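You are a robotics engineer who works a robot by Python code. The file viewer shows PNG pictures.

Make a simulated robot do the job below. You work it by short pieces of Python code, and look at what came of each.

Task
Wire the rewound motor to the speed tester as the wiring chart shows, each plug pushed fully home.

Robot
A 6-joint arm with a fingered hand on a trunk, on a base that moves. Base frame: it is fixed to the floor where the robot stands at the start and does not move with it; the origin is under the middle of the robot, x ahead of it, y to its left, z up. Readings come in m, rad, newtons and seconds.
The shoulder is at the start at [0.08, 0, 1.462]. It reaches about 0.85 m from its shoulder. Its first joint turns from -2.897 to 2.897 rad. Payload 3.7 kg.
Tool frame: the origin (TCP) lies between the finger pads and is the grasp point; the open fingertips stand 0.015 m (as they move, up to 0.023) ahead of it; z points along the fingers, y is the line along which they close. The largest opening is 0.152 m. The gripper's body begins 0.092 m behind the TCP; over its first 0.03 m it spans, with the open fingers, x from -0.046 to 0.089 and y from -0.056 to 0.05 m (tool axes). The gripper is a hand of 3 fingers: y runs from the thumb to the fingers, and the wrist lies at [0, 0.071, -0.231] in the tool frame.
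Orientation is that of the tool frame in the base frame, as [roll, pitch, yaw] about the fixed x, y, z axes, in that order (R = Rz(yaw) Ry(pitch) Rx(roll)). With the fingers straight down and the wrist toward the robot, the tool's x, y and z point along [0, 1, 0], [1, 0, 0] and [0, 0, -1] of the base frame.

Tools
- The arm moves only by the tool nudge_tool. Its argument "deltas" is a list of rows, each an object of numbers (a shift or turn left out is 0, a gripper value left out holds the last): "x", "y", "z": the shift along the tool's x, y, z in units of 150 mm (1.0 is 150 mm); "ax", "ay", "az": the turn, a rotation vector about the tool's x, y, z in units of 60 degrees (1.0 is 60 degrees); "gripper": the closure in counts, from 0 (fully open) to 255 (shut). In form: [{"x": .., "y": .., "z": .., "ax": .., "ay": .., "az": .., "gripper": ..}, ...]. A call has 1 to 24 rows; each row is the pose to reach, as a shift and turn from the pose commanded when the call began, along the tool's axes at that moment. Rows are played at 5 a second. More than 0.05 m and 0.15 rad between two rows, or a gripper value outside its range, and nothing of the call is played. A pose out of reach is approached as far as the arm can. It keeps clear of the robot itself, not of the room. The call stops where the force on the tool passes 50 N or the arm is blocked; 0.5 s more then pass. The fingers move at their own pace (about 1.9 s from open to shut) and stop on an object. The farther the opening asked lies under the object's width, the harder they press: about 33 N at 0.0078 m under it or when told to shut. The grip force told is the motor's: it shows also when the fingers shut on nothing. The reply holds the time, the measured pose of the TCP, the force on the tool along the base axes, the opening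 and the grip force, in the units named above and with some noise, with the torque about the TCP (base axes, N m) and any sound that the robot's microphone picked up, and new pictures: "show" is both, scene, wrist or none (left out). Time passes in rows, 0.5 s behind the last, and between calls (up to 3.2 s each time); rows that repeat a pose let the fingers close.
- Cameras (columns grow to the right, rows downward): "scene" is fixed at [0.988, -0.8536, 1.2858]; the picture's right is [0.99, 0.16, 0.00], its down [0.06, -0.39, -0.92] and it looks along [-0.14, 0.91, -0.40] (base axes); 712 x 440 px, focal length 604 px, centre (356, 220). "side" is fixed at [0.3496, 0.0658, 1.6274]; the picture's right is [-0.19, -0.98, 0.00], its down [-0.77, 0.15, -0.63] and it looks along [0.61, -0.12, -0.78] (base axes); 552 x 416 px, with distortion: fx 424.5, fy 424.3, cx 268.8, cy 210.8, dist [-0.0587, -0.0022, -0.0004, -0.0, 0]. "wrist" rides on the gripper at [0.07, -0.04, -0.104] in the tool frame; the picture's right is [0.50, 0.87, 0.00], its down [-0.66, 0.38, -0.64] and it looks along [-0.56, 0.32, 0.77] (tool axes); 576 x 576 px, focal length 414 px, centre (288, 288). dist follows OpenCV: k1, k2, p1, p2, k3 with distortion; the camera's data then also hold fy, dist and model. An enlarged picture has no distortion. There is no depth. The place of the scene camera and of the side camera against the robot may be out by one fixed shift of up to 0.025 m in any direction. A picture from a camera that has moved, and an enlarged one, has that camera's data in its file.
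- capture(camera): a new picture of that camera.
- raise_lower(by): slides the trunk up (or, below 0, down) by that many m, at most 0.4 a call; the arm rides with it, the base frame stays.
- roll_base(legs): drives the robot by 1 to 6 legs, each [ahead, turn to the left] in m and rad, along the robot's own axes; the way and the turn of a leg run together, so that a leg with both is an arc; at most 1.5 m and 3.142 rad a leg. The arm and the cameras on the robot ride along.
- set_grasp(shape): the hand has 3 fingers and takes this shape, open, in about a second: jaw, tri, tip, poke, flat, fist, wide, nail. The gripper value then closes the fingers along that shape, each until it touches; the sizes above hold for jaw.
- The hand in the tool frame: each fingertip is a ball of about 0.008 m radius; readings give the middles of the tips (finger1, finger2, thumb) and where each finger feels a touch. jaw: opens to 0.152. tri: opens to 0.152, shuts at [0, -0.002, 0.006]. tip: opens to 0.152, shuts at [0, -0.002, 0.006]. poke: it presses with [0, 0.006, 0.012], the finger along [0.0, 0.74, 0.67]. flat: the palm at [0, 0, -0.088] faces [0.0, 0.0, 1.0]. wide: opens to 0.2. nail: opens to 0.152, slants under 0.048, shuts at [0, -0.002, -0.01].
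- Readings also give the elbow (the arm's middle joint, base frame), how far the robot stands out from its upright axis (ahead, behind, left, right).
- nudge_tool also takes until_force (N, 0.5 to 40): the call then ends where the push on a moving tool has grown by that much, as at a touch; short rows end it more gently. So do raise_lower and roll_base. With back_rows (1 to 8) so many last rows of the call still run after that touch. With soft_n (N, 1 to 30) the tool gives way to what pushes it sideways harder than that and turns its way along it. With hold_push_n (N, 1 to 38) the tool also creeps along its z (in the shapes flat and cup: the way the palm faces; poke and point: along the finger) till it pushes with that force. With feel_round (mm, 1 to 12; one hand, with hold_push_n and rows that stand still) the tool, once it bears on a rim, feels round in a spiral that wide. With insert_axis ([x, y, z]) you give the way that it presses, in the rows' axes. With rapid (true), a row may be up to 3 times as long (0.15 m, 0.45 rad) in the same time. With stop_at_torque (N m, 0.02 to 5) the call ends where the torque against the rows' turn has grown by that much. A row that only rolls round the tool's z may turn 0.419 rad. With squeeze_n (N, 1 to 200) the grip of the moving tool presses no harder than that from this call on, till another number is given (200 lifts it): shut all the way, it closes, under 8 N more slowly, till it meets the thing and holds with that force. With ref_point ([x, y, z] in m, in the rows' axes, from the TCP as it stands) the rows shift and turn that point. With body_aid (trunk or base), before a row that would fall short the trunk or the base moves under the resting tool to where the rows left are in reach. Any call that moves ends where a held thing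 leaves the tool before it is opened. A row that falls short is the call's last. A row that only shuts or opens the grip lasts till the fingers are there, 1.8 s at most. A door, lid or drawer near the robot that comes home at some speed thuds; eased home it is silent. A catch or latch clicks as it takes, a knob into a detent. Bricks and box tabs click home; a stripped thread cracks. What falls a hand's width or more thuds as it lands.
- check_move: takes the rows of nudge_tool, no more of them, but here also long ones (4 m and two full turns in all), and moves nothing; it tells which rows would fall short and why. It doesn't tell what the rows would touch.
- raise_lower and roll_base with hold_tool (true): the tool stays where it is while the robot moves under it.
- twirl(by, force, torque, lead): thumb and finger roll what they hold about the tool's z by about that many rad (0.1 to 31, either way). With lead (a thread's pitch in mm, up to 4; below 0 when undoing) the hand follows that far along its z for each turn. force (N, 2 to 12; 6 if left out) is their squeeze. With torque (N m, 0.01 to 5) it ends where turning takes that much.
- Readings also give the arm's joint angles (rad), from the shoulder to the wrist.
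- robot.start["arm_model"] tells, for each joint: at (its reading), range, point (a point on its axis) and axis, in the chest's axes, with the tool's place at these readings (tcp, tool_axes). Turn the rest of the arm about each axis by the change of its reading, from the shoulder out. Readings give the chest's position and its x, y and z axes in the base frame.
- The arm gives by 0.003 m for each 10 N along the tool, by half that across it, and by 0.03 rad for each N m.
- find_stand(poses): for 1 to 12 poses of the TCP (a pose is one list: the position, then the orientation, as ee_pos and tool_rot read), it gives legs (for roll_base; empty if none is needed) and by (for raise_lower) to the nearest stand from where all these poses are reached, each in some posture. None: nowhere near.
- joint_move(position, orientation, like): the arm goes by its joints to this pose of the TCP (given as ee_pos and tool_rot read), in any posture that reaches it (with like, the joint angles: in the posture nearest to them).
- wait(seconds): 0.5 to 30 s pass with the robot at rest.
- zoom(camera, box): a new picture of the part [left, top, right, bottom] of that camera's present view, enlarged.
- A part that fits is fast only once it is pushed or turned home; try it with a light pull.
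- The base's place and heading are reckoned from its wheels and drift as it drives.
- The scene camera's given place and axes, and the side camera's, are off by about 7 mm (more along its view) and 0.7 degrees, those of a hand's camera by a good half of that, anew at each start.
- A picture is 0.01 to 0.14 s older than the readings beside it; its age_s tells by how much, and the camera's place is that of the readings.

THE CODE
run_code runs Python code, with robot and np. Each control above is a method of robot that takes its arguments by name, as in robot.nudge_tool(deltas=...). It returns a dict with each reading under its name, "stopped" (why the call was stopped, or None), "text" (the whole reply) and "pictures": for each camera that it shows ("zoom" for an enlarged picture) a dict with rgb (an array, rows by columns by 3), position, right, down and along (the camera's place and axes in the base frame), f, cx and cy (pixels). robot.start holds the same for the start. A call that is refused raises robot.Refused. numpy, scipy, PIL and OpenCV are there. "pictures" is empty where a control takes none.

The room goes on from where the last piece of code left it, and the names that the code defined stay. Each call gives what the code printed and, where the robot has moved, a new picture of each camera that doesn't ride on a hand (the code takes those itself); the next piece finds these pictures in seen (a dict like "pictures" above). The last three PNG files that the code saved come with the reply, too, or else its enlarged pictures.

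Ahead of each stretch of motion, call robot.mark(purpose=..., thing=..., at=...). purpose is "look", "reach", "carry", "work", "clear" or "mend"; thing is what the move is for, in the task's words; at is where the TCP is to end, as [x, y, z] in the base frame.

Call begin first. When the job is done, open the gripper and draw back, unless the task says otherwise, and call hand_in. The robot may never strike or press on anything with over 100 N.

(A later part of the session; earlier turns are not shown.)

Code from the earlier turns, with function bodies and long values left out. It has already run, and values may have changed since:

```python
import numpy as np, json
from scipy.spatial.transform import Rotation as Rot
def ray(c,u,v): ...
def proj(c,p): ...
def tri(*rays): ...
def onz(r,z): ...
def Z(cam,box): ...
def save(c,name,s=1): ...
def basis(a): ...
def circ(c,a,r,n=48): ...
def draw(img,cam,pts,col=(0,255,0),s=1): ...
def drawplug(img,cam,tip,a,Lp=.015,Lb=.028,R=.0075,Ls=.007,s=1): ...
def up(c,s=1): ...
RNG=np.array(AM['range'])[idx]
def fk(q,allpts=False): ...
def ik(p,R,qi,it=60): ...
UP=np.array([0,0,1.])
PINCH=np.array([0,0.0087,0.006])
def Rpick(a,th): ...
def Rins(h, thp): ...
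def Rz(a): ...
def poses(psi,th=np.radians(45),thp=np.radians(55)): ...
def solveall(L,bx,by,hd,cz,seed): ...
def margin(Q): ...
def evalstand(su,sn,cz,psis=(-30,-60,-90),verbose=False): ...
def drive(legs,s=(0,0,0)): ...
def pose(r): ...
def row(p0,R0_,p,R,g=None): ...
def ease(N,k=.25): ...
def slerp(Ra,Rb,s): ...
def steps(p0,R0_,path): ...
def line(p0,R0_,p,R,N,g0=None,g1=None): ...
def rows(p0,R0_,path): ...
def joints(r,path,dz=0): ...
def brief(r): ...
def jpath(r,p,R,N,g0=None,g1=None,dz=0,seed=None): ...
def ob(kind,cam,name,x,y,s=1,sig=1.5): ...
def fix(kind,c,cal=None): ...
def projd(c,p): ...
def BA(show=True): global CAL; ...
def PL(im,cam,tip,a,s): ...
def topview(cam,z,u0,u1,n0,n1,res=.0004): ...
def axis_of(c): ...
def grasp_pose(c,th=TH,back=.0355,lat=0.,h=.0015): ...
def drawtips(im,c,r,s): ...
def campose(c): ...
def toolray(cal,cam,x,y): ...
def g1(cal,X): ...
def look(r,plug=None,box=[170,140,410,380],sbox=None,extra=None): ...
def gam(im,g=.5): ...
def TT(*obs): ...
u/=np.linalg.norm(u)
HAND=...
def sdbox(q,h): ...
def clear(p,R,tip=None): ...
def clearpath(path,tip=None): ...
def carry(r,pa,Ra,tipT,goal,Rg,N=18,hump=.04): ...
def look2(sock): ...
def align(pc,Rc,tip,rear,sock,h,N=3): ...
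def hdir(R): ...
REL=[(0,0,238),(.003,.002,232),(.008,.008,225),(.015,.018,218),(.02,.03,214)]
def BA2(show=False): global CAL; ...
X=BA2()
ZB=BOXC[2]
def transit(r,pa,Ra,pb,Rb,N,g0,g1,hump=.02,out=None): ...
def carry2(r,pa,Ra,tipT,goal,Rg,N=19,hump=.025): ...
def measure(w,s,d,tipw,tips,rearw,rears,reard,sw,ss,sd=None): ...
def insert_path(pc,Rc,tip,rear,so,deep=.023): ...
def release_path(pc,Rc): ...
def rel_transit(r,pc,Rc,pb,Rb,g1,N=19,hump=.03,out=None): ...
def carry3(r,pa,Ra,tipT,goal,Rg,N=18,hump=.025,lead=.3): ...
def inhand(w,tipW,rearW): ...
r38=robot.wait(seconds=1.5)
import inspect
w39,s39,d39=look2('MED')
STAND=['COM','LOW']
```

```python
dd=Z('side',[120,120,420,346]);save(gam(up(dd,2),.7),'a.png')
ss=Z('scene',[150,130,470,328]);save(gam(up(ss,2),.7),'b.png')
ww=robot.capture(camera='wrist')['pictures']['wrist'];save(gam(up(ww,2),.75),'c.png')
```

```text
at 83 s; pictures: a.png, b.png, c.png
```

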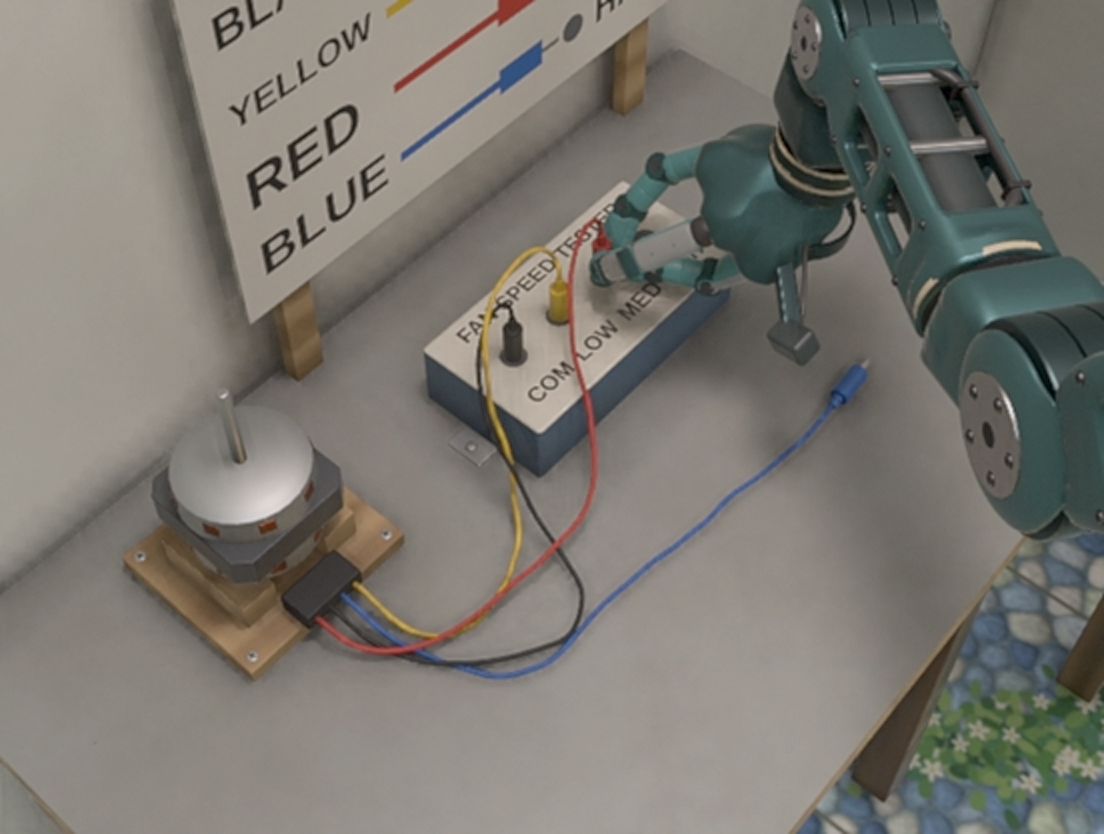

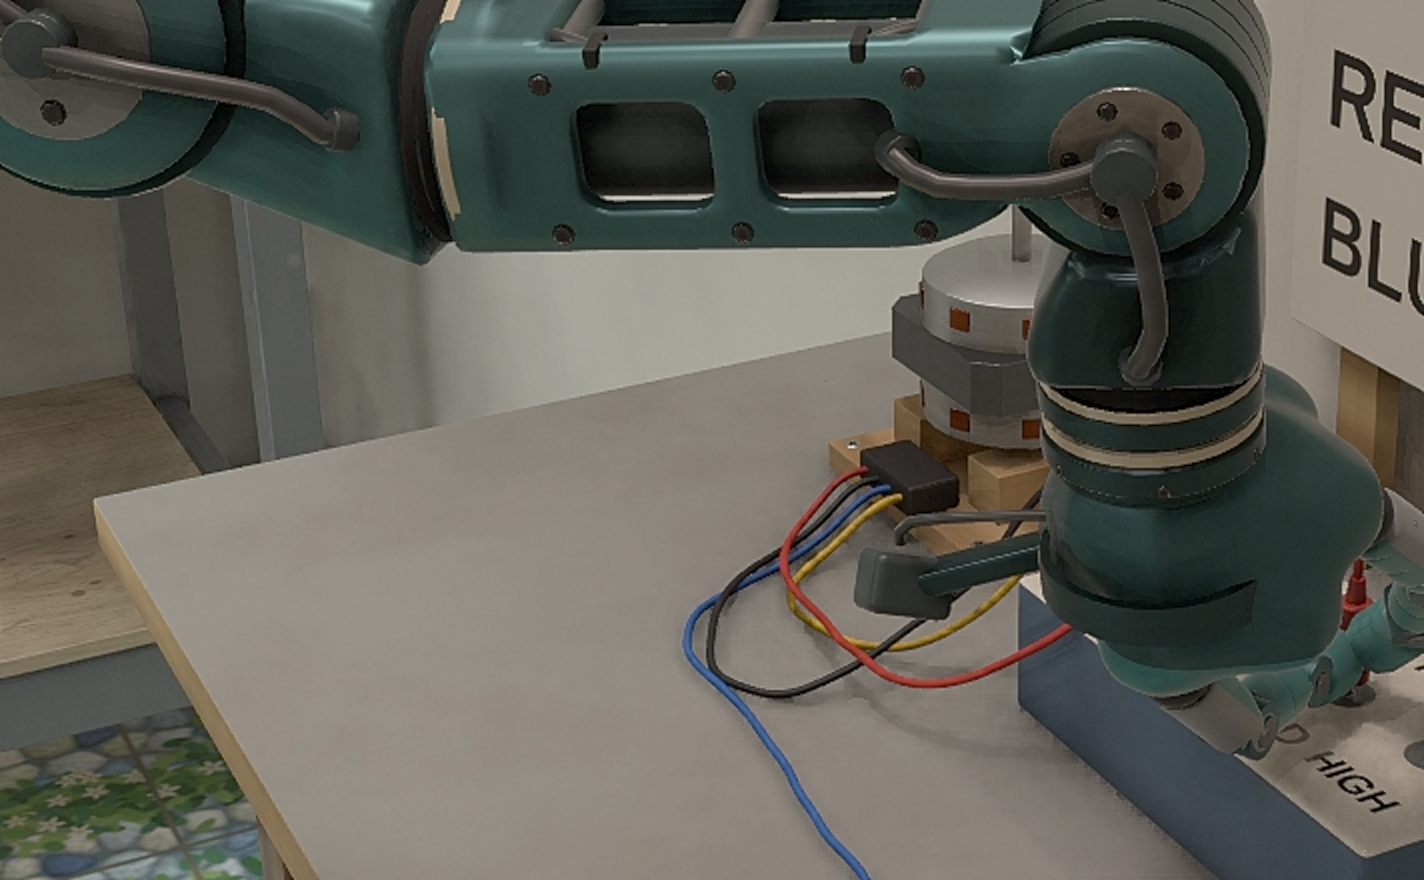

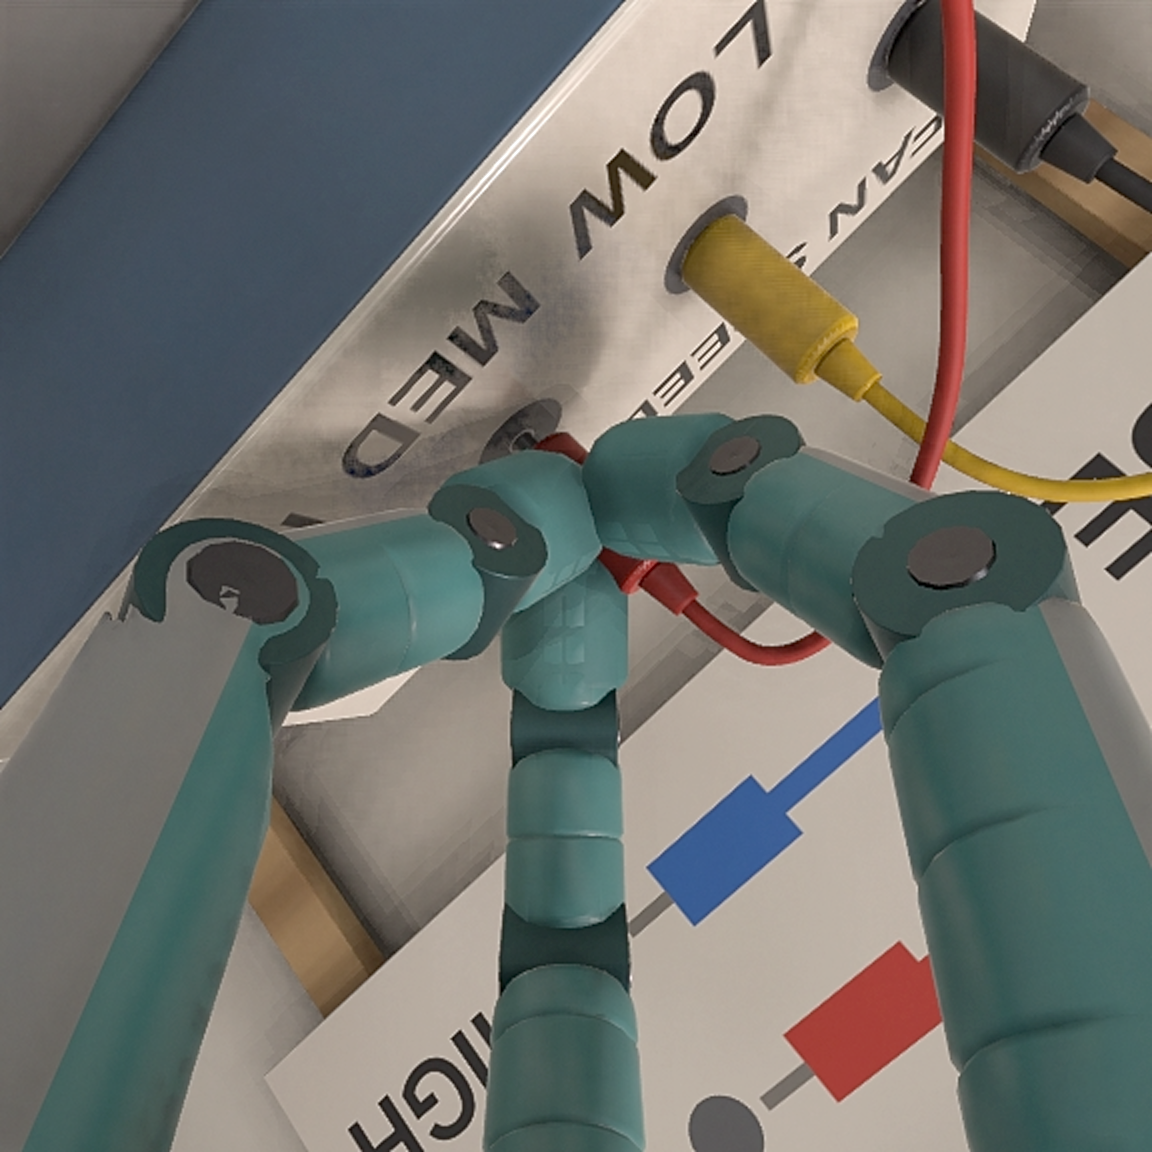

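```python
sp=np.array([(543,352),(540,310),(515,286),(480,305),(450,355),(420,440),(400,560),(398,700),(403,830)],float)
wp=np.array([(690,600),(720,635),(770,657),(825,640),(880,575),(922,485),(945,400),(955,300),(957,150),(958,0)],float)
wd=np.vstack([np.linspace(a,b,25) for a,b in zip(wp,wp[1:])])
CAB=[];j0=0
for s_ in sp:
    res=[TT(('side',d39,*s_,2),('wrist',ww,*w_,2)) for w_ in wd]
    e=np.array([np.max(x[1]) for x in res]);j=j0+np.argmin(e[j0:j0+70]);j0=j
    q=res[j][0]-X['MED'];CAB.append(res[j][0]);print(j,np.round(q*1000,1),round(e[j]*1000,2),'ang',round(np.degrees(np.arctan2(q[1],q[0]))),'rad',round(np.linalg.norm(q[:2])*1000))
CAB=np.array(CAB);CABd=np.vstack([np.linspace(a,b,6) for a,b in zip(CAB[1:],CAB[2:])])
def hand3(rt):
    # concentric hand, tip radius rt (m); DIP/PIP from the fit at rt=.0125
    d=rt-.0125;out=[]
    pts=[(rt,.006),(.0335+d*.85,-.011+d*.25),(.052+d*.4,-.043+d*.25),(.042,-.092)]
    for ang,nm in((30,'f1'),(150,'f2'),(270,'th')):
        e=np.array([np.cos(np.radians(ang)),np.sin(np.radians(ang)),0])
        for (a,b),(c,d_) in zip(pts,pts[1:]):
            for s in np.linspace(0,1,5):out.append((e*(a+(c-a)*s)+[0,0,b+(d_-b)*s],.0105,nm))
        out.append((e*(rt-.001)+[0,0,.0165],.0005,nm+'nail'))
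    return out
def clear3(p,R,rt):
    global HAND
    H0=HAND;HAND=hand3(rt)+H0[-4:]
    try:
        c=clear(p,R);W=np.array([p+R@x[0] for x in HAND[:-4]]);rad=np.array([x[1] for x in HAND[:-4]])
        c['cable']=round(float((np.linalg.norm(W[:,None]-CABd[None],axis=2)-rad[:,None]-.0017).min()),4)
    finally:HAND=H0
    return c
for psi in (-65,-55,-45,-35,-20,-10,0):
  for th in (62,70):
    R=Rins(Rz(np.radians(psi))@u,np.radians(th));c=X['MED']+UP*.022
    p=c-R@np.array([0,0,.006]);c1=clear3(p,R,.023);c2=clear3(p-UP*.0045,R,.014)
    ck=robot.check_move(deltas=rows(*pose(r38),[(p,R,None)]))['text'][:90]
    print(psi,th,{k:c1[k] for k in('LOW','box','cable')},c2['box'],c2['LOW'],ck)
```

```text
3 [ 0.6  2.6 40.5] 0.01 ang 78 rad 3
58 [-6.2  5.  56.2] 0.0 ang 141 rad 8
58 [-1.7  7.6 56.2] 0.44 ang 103 rad 8
77 [-5.7 13.1 58.3] 0.05 ang 113 rad 14
93 [-12.5  18.5  57.2] 0.02 ang 124 rad 22
116 [-23.2  24.8  53.4] 0.1 ang 133 rad 34
147 [-36.8  30.2  46.4] 0.07 ang 141 rad 48
181 [-51.3  33.4  35.5] 0.16 ang 147 rad 61
205 [-64.   35.3  25. ] 0.13 ang 151 rad 73
-65 62 {'LOW': (-0.0072, 'f1'), 'box': (0.0007, 'th'), 'cable': -0.0093} (0.0005, 'th') (-0.0027, 'f1') every row is in reach
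fingertips at the last pose, as now bent (base frame): [[0.993, -0.0
-65 70 {'LOW': (-0.0088, 'f1'), 'box': (0.0037, 'th'), 'cable': -0.0084} (0.0023, 'th') (-0.0049, 'f1') every row is in reach
fingertips at the last pose, as now bent (base frame): [[0.993, -0.0
-55 62 {'LOW': (-0.0033, 'f1'), 'box': (0.0007, 'th'), 'cable': -0.005} (0.0005, 'th') (0.0012, 'f1') every row is in reach
fingertips at the last pose, as now bent (base frame): [[0.991, -0.0
-55 70 {'LOW': (-0.0062, 'f1'), 'box': (0.0037, 'th'), 'cable': -0.0082} (0.0023, 'th') (-0.0017, 'f1') every row is in reach
fingertips at the last pose, as now bent (base frame): [[0.992, -0.0
-45 62 {'LOW': (0.0022, 'f1'), 'box': (0.0007, 'th'), 'cable': 0.0005} (0.0005, 'th') (0.0062, 'f1') every row is in reach
fingertips at the last pose, as now bent (base frame): [[0.99, -0.08
-45 70 {'LOW': (-0.0002, 'f1'), 'box': (0.0037, 'th'), 'cable': -0.0015} (0.0023, 'th') (0.003, 'f1') every row is in reach
fingertips at the last pose, as now bent (base frame): [[0.99, -0.08
-35 62 {'LOW': (0.0077, 'f1'), 'box': (0.0007, 'th'), 'cable': 0.0069} (0.0005, 'th') (0.0114, 'f1') every row is in reach
fingertips at the last pose, as now bent (base frame): [[0.989, -0.0
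-35 70 {'LOW': (0.0058, 'f1'), 'box': (0.0037, 'th'), 'cable': 0.0046} (0.0023, 'th') (0.0084, 'f1') every row is in reach
fingertips at the last pose, as now bent (base frame): [[0.989, -0.0
-20 62 {'LOW': (0.0141, 'f1'), 'box': (0.0007, 'th'), 'cable': 0.0161} (0.0005, 'th') (0.0174, 'f1') would fall short: row 1 (row 1: the arm is stretched; short by 0.003 m and 0.14 rad; the l
-20 70 {'LOW': (0.0134, 'f1'), 'box': (0.0037, 'th'), 'cable': 0.0146} (0.0023, 'th') (0.0159, 'f1') every row is in reach
fingertips at the last pose, as now bent (base frame): [[0.988, -0.0
-10 62 {'LOW': (0.0179, 'f1'), 'box': (0.0007, 'th'), 'cable': 0.0202} (0.0005, 'th') (0.02, 'f1') would fall short: row 1 (row 1: the arm is stretched; short by 0.004 m and 0.279 rad; the 
-10 70 {'LOW': (0.0173, 'f1'), 'box': (0.0037, 'th'), 'cable': 0.0204} (0.0023, 'th') (0.0194, 'f1') would fall short: row 1 (row 1: the arm is stretched; short by 0.003 m and 0.14 rad; the l
0 62 {'LOW': (0.0218, 'f2'), 'box': (0.0007, 'th'), 'cable': 0.0202} (0.0005, 'th') (0.0222, 'f2') would fall short: row 1 (row 1: the arm is stretched; short by 0.006 m and 0.436 rad; the 
0 70 {'LOW': (0.0212, 'f2'), 'box': (0.0037, 'th'), 'cable': 0.0215} (0.0023, 'th') (0.0219, 'f2') would fall short: row 1 (row 1: the arm is stretched; short by 0.003 m and 0.244 rad; the
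at 83 s; pictures: scene, side
```

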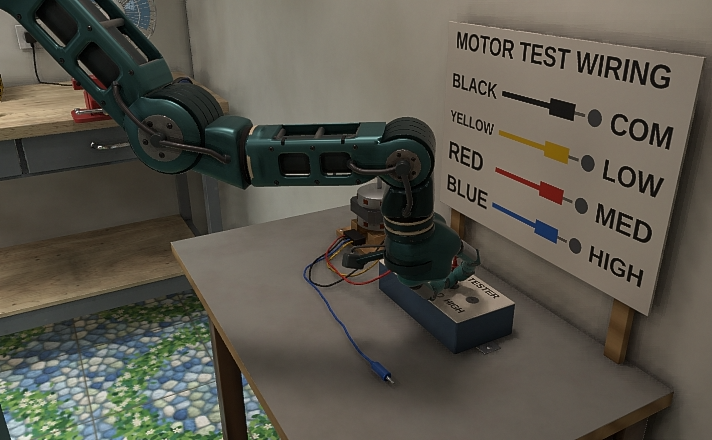

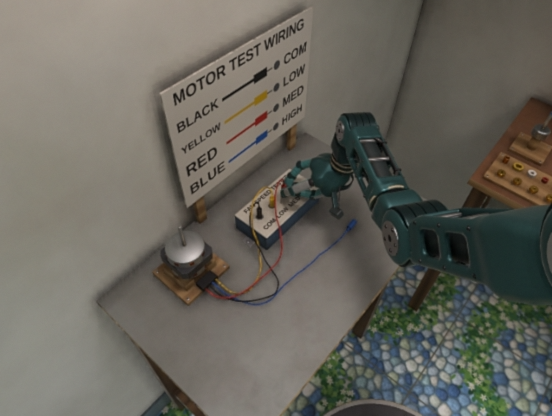

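```python
def hand3(rt):
    d=rt-.0125;out=[]
    pts=[(rt,.006),(.0335+d*.85,-.011+d*.25),(.052+d*.4,-.043+d*.25),(.042,-.092)]
    for ang,nm in((30,'f1'),(150,'f2'),(270,'th')):
        e=np.array([np.cos(np.radians(ang)),np.sin(np.radians(ang)),0]);l=np.cross([0,0,1],e)
        for k,((a,b),(c,d_)) in enumerate(zip(pts,pts[1:])):
            for s in np.linspace(0,1,5):out.append((e*(a+(c-a)*s)+[0,0,b+(d_-b)*s],.0085 if (k==0 and s==0) else .0105,nm))
        for sg in(-1,1):out.append((e*(rt-.0014)+l*sg*.0051+[0,0,.016],.0005,nm+'nail'))
    return out
def rt_of(g): return .008+max(0,250-g)*.00034
def redclear(p,R,rt,off=np.zeros(3)):
    b=(9,'')
    for c,rad,nm in hand3(rt):
        q=p+R@c-X['MED']-off;rr=np.linalg.norm(q[:2])
        d=min(sdbox(np.array([rr,q[2]-.0178]),np.array([.007,.0135])),sdbox(np.array([rr,q[2]-.04]),np.array([.0033,.012])))-rad
        if d<b[0]:b=(round(float(d),4),nm)
    return b
pc,Rc=campose(ww);CEN=np.array([0,0,.006])
pm,Rm=pose(r38);h0=hdir(Rc);c0=pc+Rc@CEN;print(pc-pm,(c0-X['MED'])@h0,(c0-X['MED'])@np.cross(UP,h0),c0[2]-ZB)
Rg3=Rins(Rz(np.radians(-38))@u,np.radians(70));cg=X['MED']+UP*.0235
plan=[(.06,-.15,.002,238),(.18,-.22,.005,226),(.34,-.15,.0065,214),(.52,.08,.006,205),(.70,.42,.0045,205),(.85,.74,.0025,205),(.95,.93,.001,205),(1,1,0,205)]
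path=[]
for s,f,hz,g in plan:
    R=slerp(Rc,Rg3,s);c=c0+(cg-c0)*[f,f,s]+UP*hz;path.append((c-R@CEN,R,g))
    cl=clear3(c-R@CEN,R,rt_of(g));print(s,g,redclear(c-R@CEN,R,rt_of(g)),cl['box'],cl['LOW'],cl['cable'],cl['chart'])
print(steps(pc,Rc,path));print(np.round(joints(r38,path),2));print(robot.check_move(deltas=rows(pc,Rc,path))['text'][:300])
```

```text
[-0.001  -0.0012 -0.0011] 0.009615353614610862 -0.00012279693007052206 0.019361098014329836
0.06 238 (-0.0034, 'f2') (-0.0007, 'th') (0.0159, 'f1') 0.0129 (0.0996, 'f2')
0.18 226 (-0.0016, 'f2') (0.0017, 'th') (0.0143, 'f1') 0.0108 (0.0945, 'f2')
0.34 214 (0.0006, 'f2') (0.0039, 'th') (0.012, 'f1') 0.0087 (0.0872, 'f2')
0.52 205 (0.0027, 'f2') (0.0047, 'th') (0.0091, 'f1') 0.0064 (0.079, 'f2')
0.7 205 (0.0034, 'f2') (0.0062, 'th') (0.0072, 'f1') 0.0045 (0.0716, 'f2')
0.85 205 (0.0053, 'f2') (0.0067, 'th') (0.0053, 'f1') 0.0029 (0.0636, 'f2')
0.95 205 (0.0068, 'f2') (0.0065, 'thnail') (0.0042, 'f1') 0.0022 (0.0587, 'f2')
1 205 (0.0064, 'th') (0.0062, 'thnail') (0.0039, 'f1') 0.0021 (0.0565, 'f2')
(np.float64(0.003801872611466605), 0.12060002299383028)
[[ 0.4   0.58  1.05  0.08 -1.58 -1.1   0.  ]
 [ 0.38  0.61  1.03  0.03 -1.61 -1.14  0.  ]
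 [ 0.35  0.66  0.98 -0.04 -1.63 -1.19  0.  ]
 [ 0.31  0.72  0.89 -0.12 -1.62 -1.24  0.  ]
 [ 0.27  0.79  0.77 -0.21 -1.59 -1.28  0.  ]
 [ 0.24  0.86  0.63 -0.27 -1.55 -1.31  0.  ]
 [ 0.22  0.93  0.49 -0.32 -1.49 -1.31  0.  ]
 [ 0.21  0.97  0.38 -0.34 -1.44 -1.3   0.  ]]
every row is in reach
fingertips at the last pose, as now bent (base frame): [[0.991, -0.088, 0.878], [1.012, -0.088, 0.878], [1.001, -0.096, 0.876]]
at 83 s; pictures: scene, side
```

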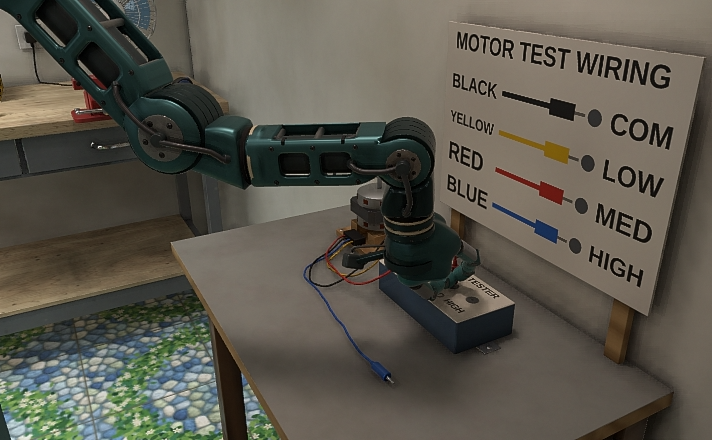

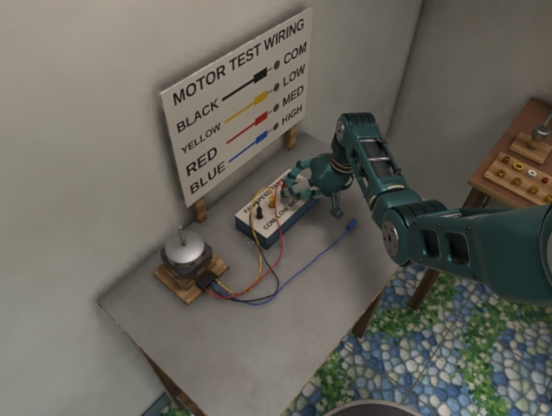

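```python
plan=[(.06,-.35,.003,238),(.18,-.42,.007,226),(.34,-.30,.008,214),(.52,-.02,.007,205),(.70,.38,.005,205),(.85,.72,.003,205),(.95,.93,.001,205),(1,1,0,205)]
path=[]
for s,f,hz,g in plan:
    R=slerp(Rc,Rg3,s);c=c0+(cg-c0)*[f,f,s]+UP*hz;path.append((c-R@CEN,R,g))
pcmd=pc-UP*.0025-h0*.0012
robot.mark(purpose='mend',thing='red plug',at=path[-1][0].tolist())
r39=robot.nudge_tool(deltas=rows(pcmd,Rc,path),until_force=10);brief(r39);print(r39['stopped'])
w40,s40,d40=look2('MED');pc,Rc=campose(w40);print('centre-MED',pc+Rc@CEN-X['MED'],'reading',pose(r39)[0]+pose(r39)[1]@CEN-X['MED'],Rot.from_matrix(Rc@Rg3.T).as_rotvec())
```

```text
time: 85.7
ee_pos: [0.9999, -0.0965, 0.8839]
tool_rot: [2.795, -0.004, 3.134]
wrist_force: [-0.9, 0.1, 0.6]
wrist_torque: [-0.04, -0.01, 0.0]
gripper_width: 0.0302
gripper_force: 0.1
fingertips: [[0.0211, 0.0116, 0.0059], [-0.0193, 0.0127, 0.0058], [-0.0006, -0.0236, 0.0062]]
joint angles: [0.208, 0.99, 0.0, 0.363, -0.346, -1.443, -1.302]
joints allow a turn about the tool's z of: [0.0, -1.571]
trunk travel left (down, up): [-0.733, 0.107]
chest position: [0.3867, -0.2514, 1.3725]
None
centre-MED [-0.      0.0007  0.0248] reading [0.0008 0.001  0.026 ] [-0.0016  0.0035  0.0023]
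at 86 s; pictures: scene, side, a.png, b.png, c.png
```

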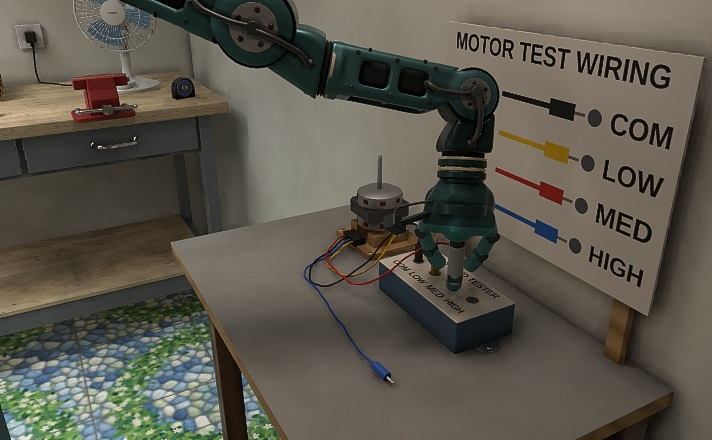

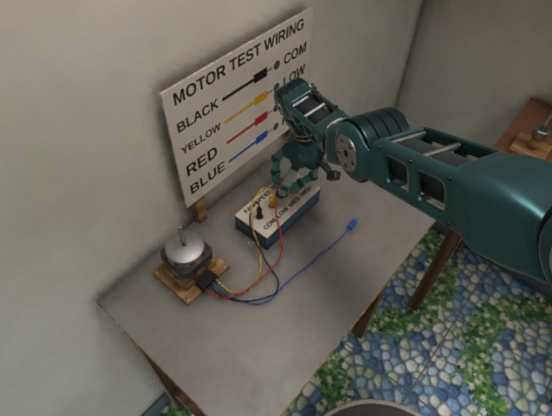

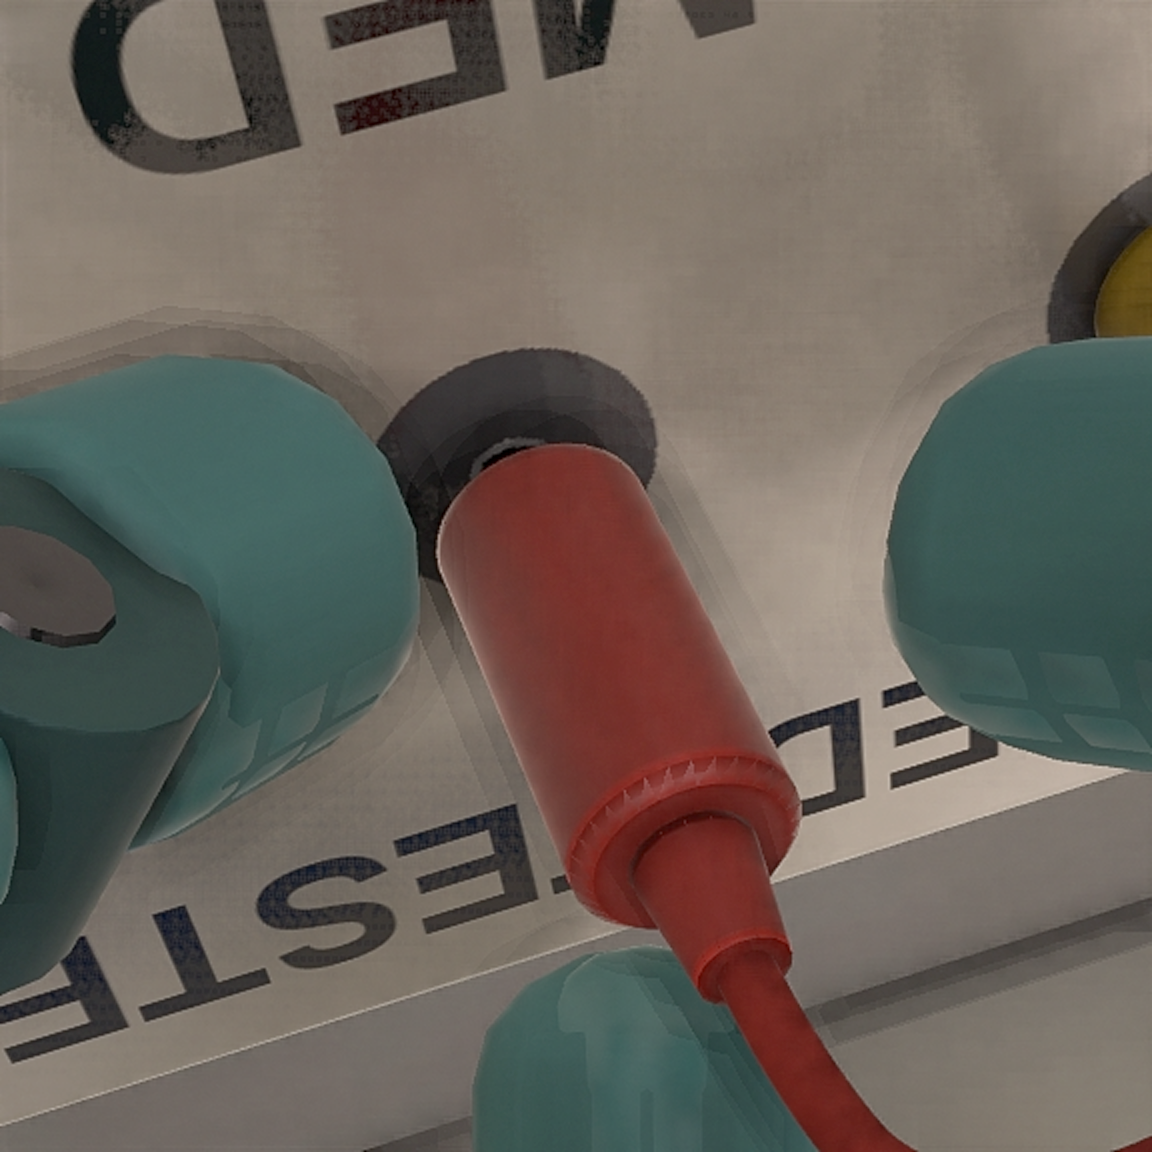

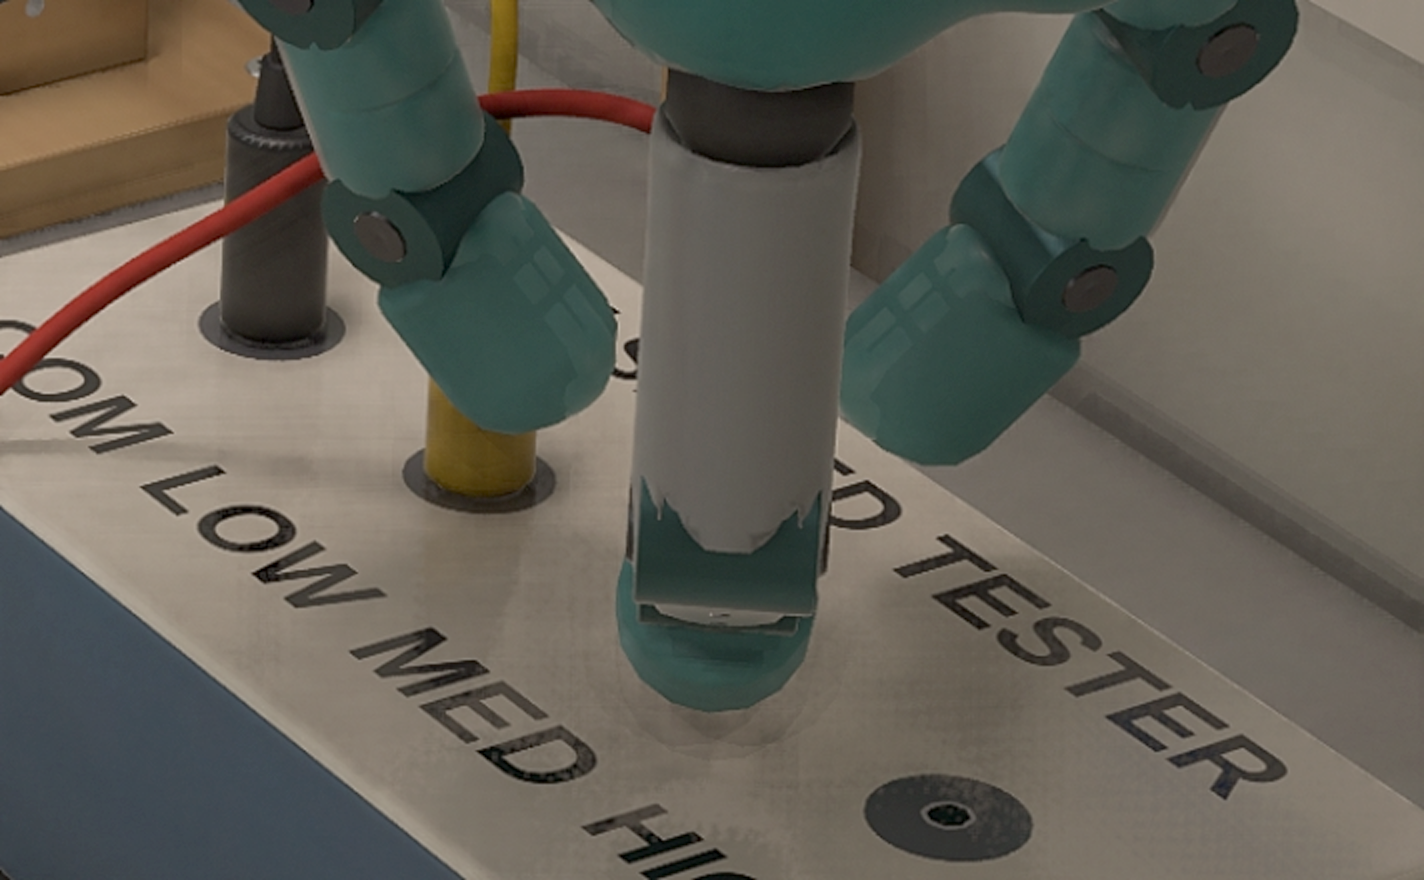

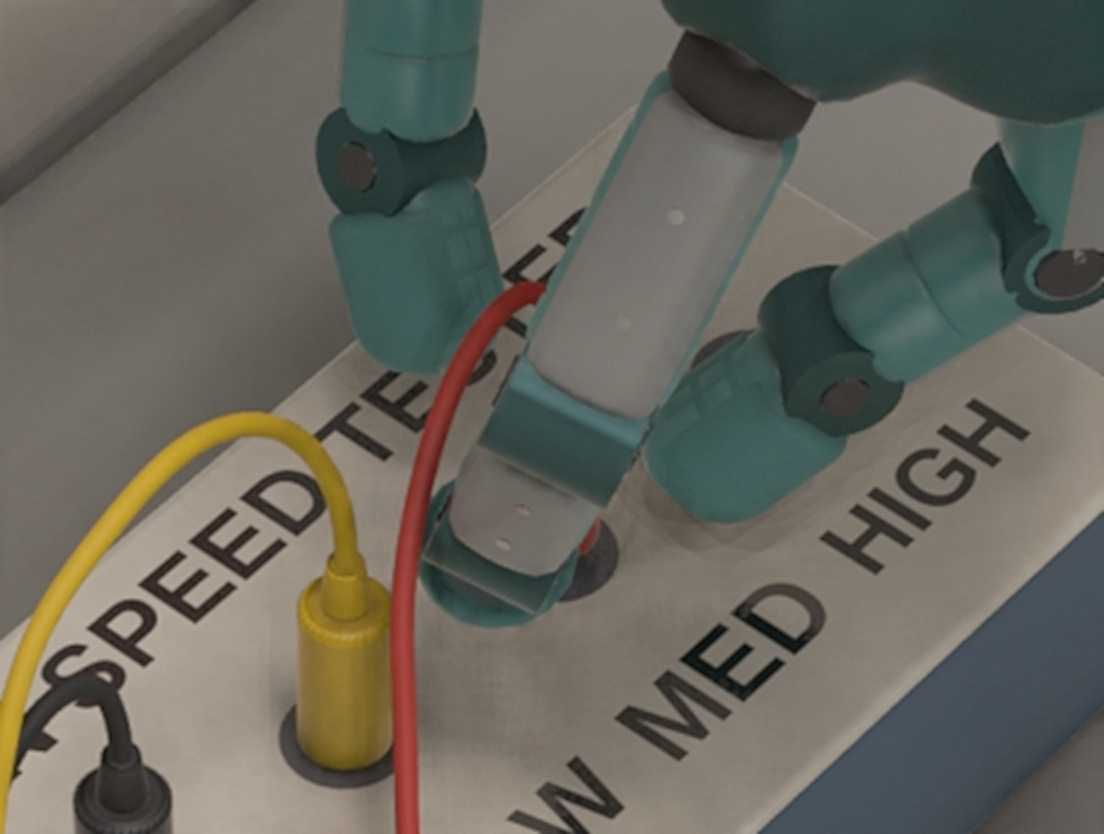

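```python
cw=fix('wrist',w40)
print('socket px pred',proj(cw,X['MED'])*2,'rear pred',proj(cw,X['MED']+UP*.0407)*2,'shoulder',proj(cw,X['MED']+UP*.0313)*2)
so=onz(ray(cw,516/2,468/2),ZB);print('socket seen - X',so-X['MED'])
re_=onz(ray(cw,745/2,968/2),ZB+.0407);print('rear seen - X',re_-X['MED'])
print('centre - socket seen',pc+Rc@CEN-so)
```

```text
socket px pred [520.0257 488.6498] rear pred [728.4801 986.6875] shoulder [673.0287 854.2033]
socket seen - X [-0.0013 -0.001  -0.    ]
rear seen - X [-0.0014  0.0001  0.0407]
centre - socket seen [0.0013 0.0016 0.0248]
at 86 s; pictures: none, as the robot has not moved
```

```python
p1=pc+np.array([-.0010,-.0011,-.002])
robot.mark(purpose='mend',thing='red plug',at=p1.tolist())
r40=robot.nudge_tool(deltas=rows(pc,Rc,[(p1,Rc,215)]+[(p1,Rc,255)]*4),squeeze_n=25);brief(r40);print(r40['stopped'])
w41,s41,d41=look2('MED');pc,Rc=campose(w41);print('centre-MED',pc+Rc@CEN-X['MED'])
```

```text
time: 87.7
ee_pos: [0.9977, -0.0966, 0.8803]
tool_rot: [2.797, -0.005, 3.131]
wrist_force: [0.5, -3.0, -0.5]
mean force: [-0.1, -1.91, -0.03]
wrist_torque: [-0.08, 0.0, -0.04]
gripper_width: 0.0098
gripper_force: 24.7
fingertips: [[0.0093, 0.0055, 0.0063], [-0.0096, 0.0057, 0.0053], [0.0001, -0.0113, 0.0042]]
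touch: [[0.0053, 0.0039, 0.0045], [-0.0057, 0.0043, 0.0048], [0.0003, -0.0071, 0.0073]]
joint angles: [0.208, 0.979, 0.0, 0.38, -0.347, -1.449, -1.3]
joints allow a turn about the tool's z of: [0.0, -1.571]
trunk travel left (down, up): [-0.733, 0.107]
chest position: [0.3872, -0.2518, 1.3724]
None
centre-MED [-0.0001 -0.      0.0225]
at 88 s; pictures: scene, side, a.png, b.png, c.png
```

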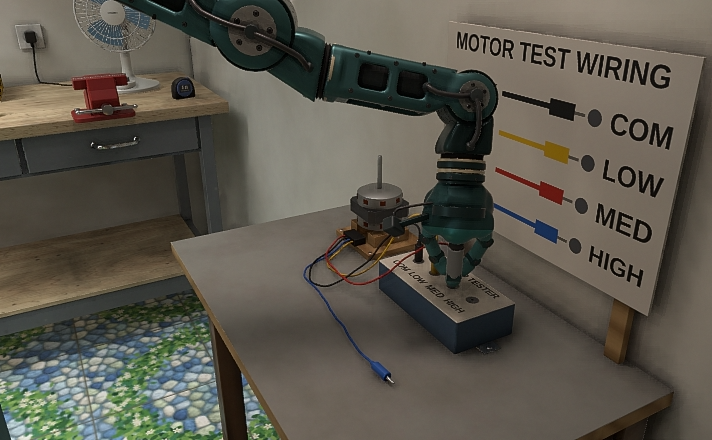

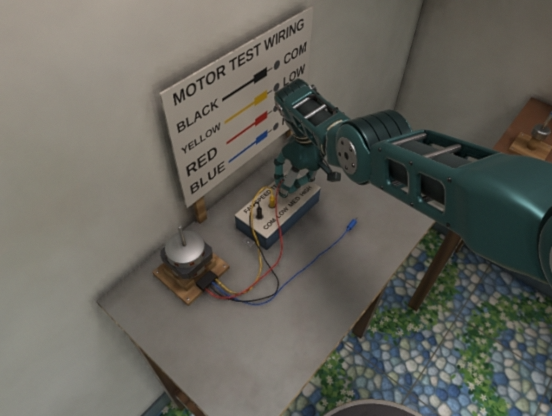

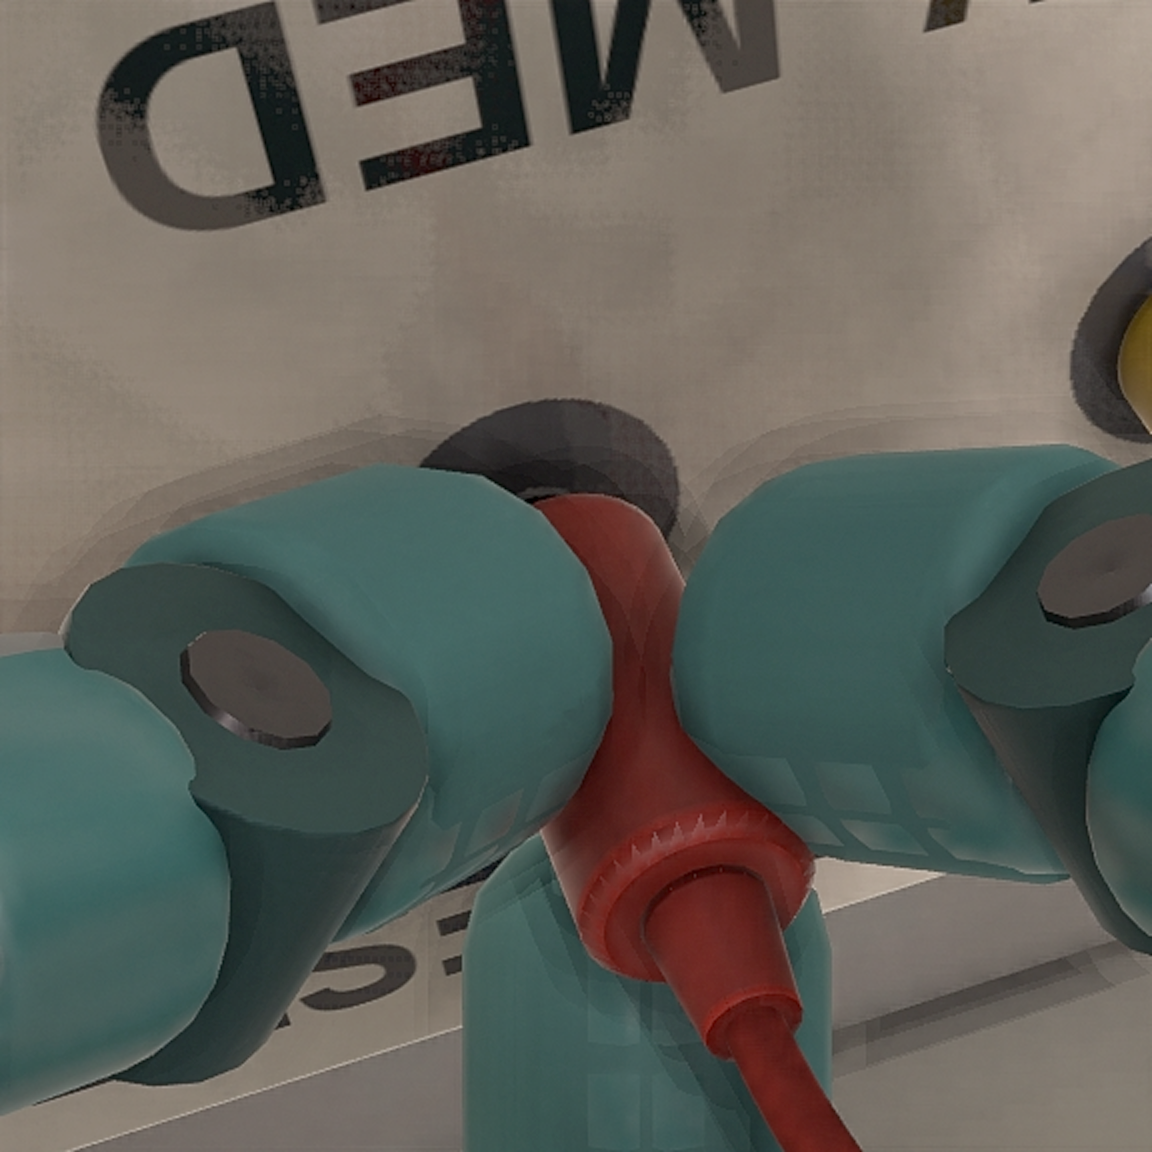

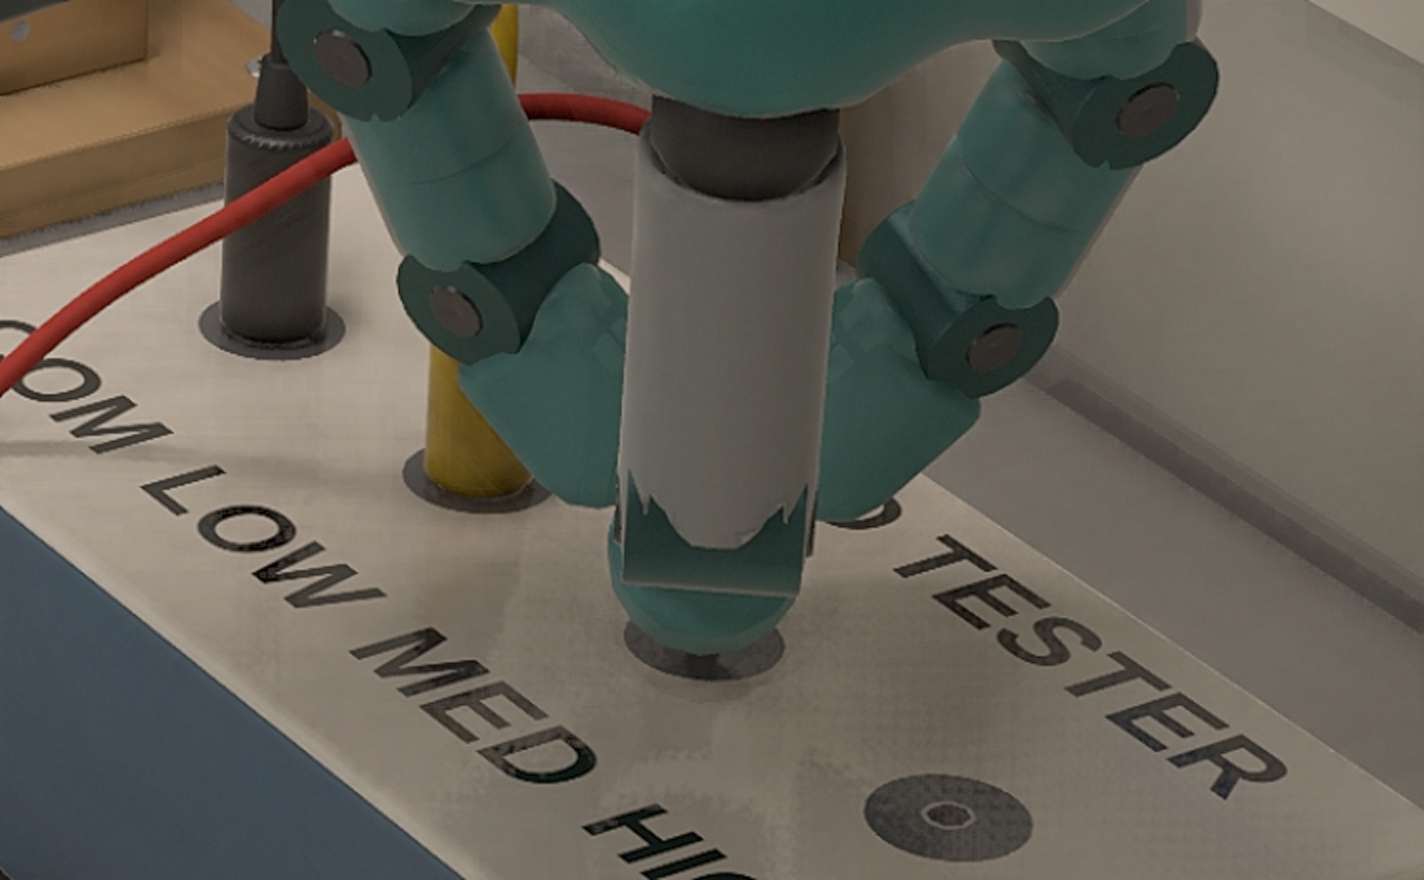

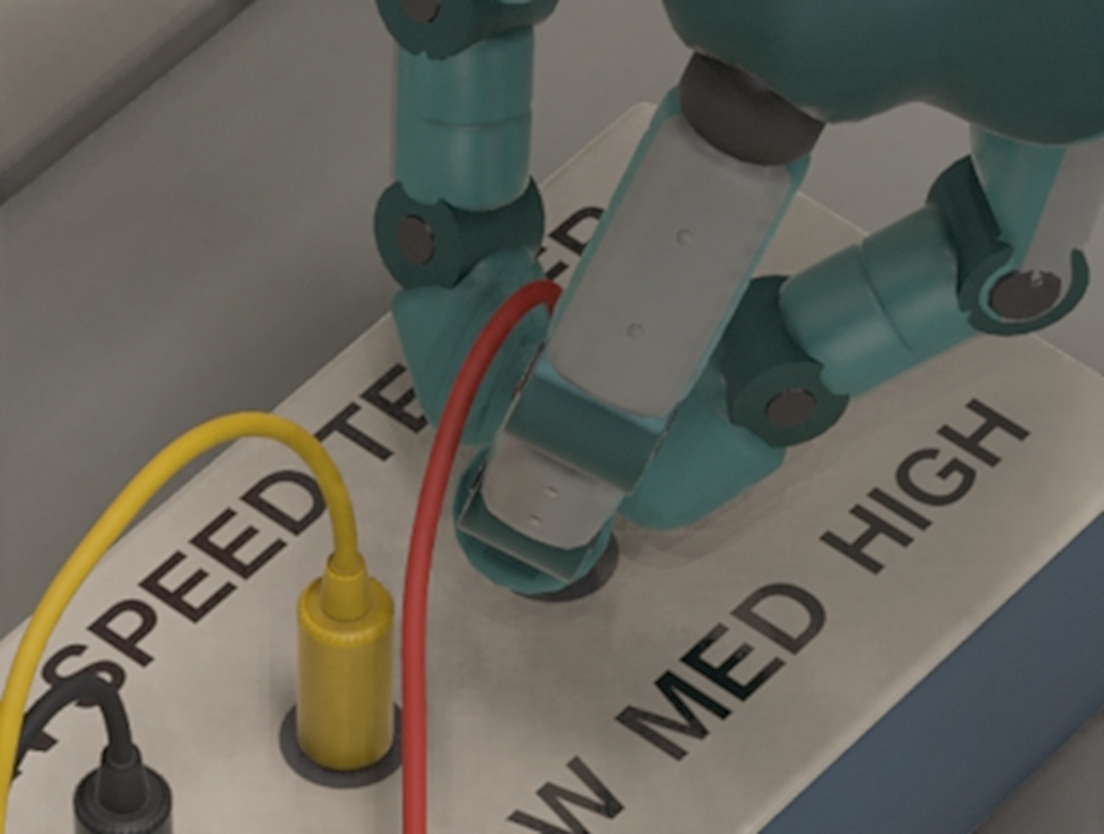

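```python
p1=pc+np.array([0,-.0006,0])
path=[(p1-UP*d,Rc,255) for d in (.002,.0045,.007,.009,.011,.013,.015,.017)]
robot.mark(purpose='work',thing='red plug',at=(p1-UP*.0045).tolist())
r41=robot.nudge_tool(deltas=rows(pc,Rc,path),until_force=15);brief(r41);print(r41['stopped'])
w42,s42,d42=look2('MED');pc2,Rc2=campose(w42);print('moved',pc2-pc)
```

```text
time: 89.4
ee_pos: [0.9996, -0.098, 0.8748]
tool_rot: [2.794, 0.006, 3.13]
wrist_force: [0.4, -2.0, 6.8]
wrist_torque: [-0.03, 0.04, 0.02]
gripper_width: 0.0108
gripper_force: 24.8
fingertips: [[0.0099, 0.0068, 0.005], [-0.0096, 0.0057, 0.0053], [0.0001, -0.0113, 0.0042]]
touch: [[0.0052, 0.004, 0.0053], [-0.0048, 0.004, 0.0038], [-0.0001, -0.0071, 0.0057]]
joint angles: [0.209, 1.023, 0.0, 0.258, -0.351, -1.365, -1.274]
out of reach, approached as far as the arm can: row 6 (row 6: the arm is stretched; short by 0.003 m and 0.0 rad)
joints allow a turn about the tool's z of: [0.0, -1.571]
trunk travel left (down, up): [-0.733, 0.107]
chest position: [0.3848, -0.2513, 1.3715]
heard: snap
None
moved [-0.0003 -0.0015 -0.006 ]
at 89 s; pictures: scene, side, a.png, b.png, c.png
```

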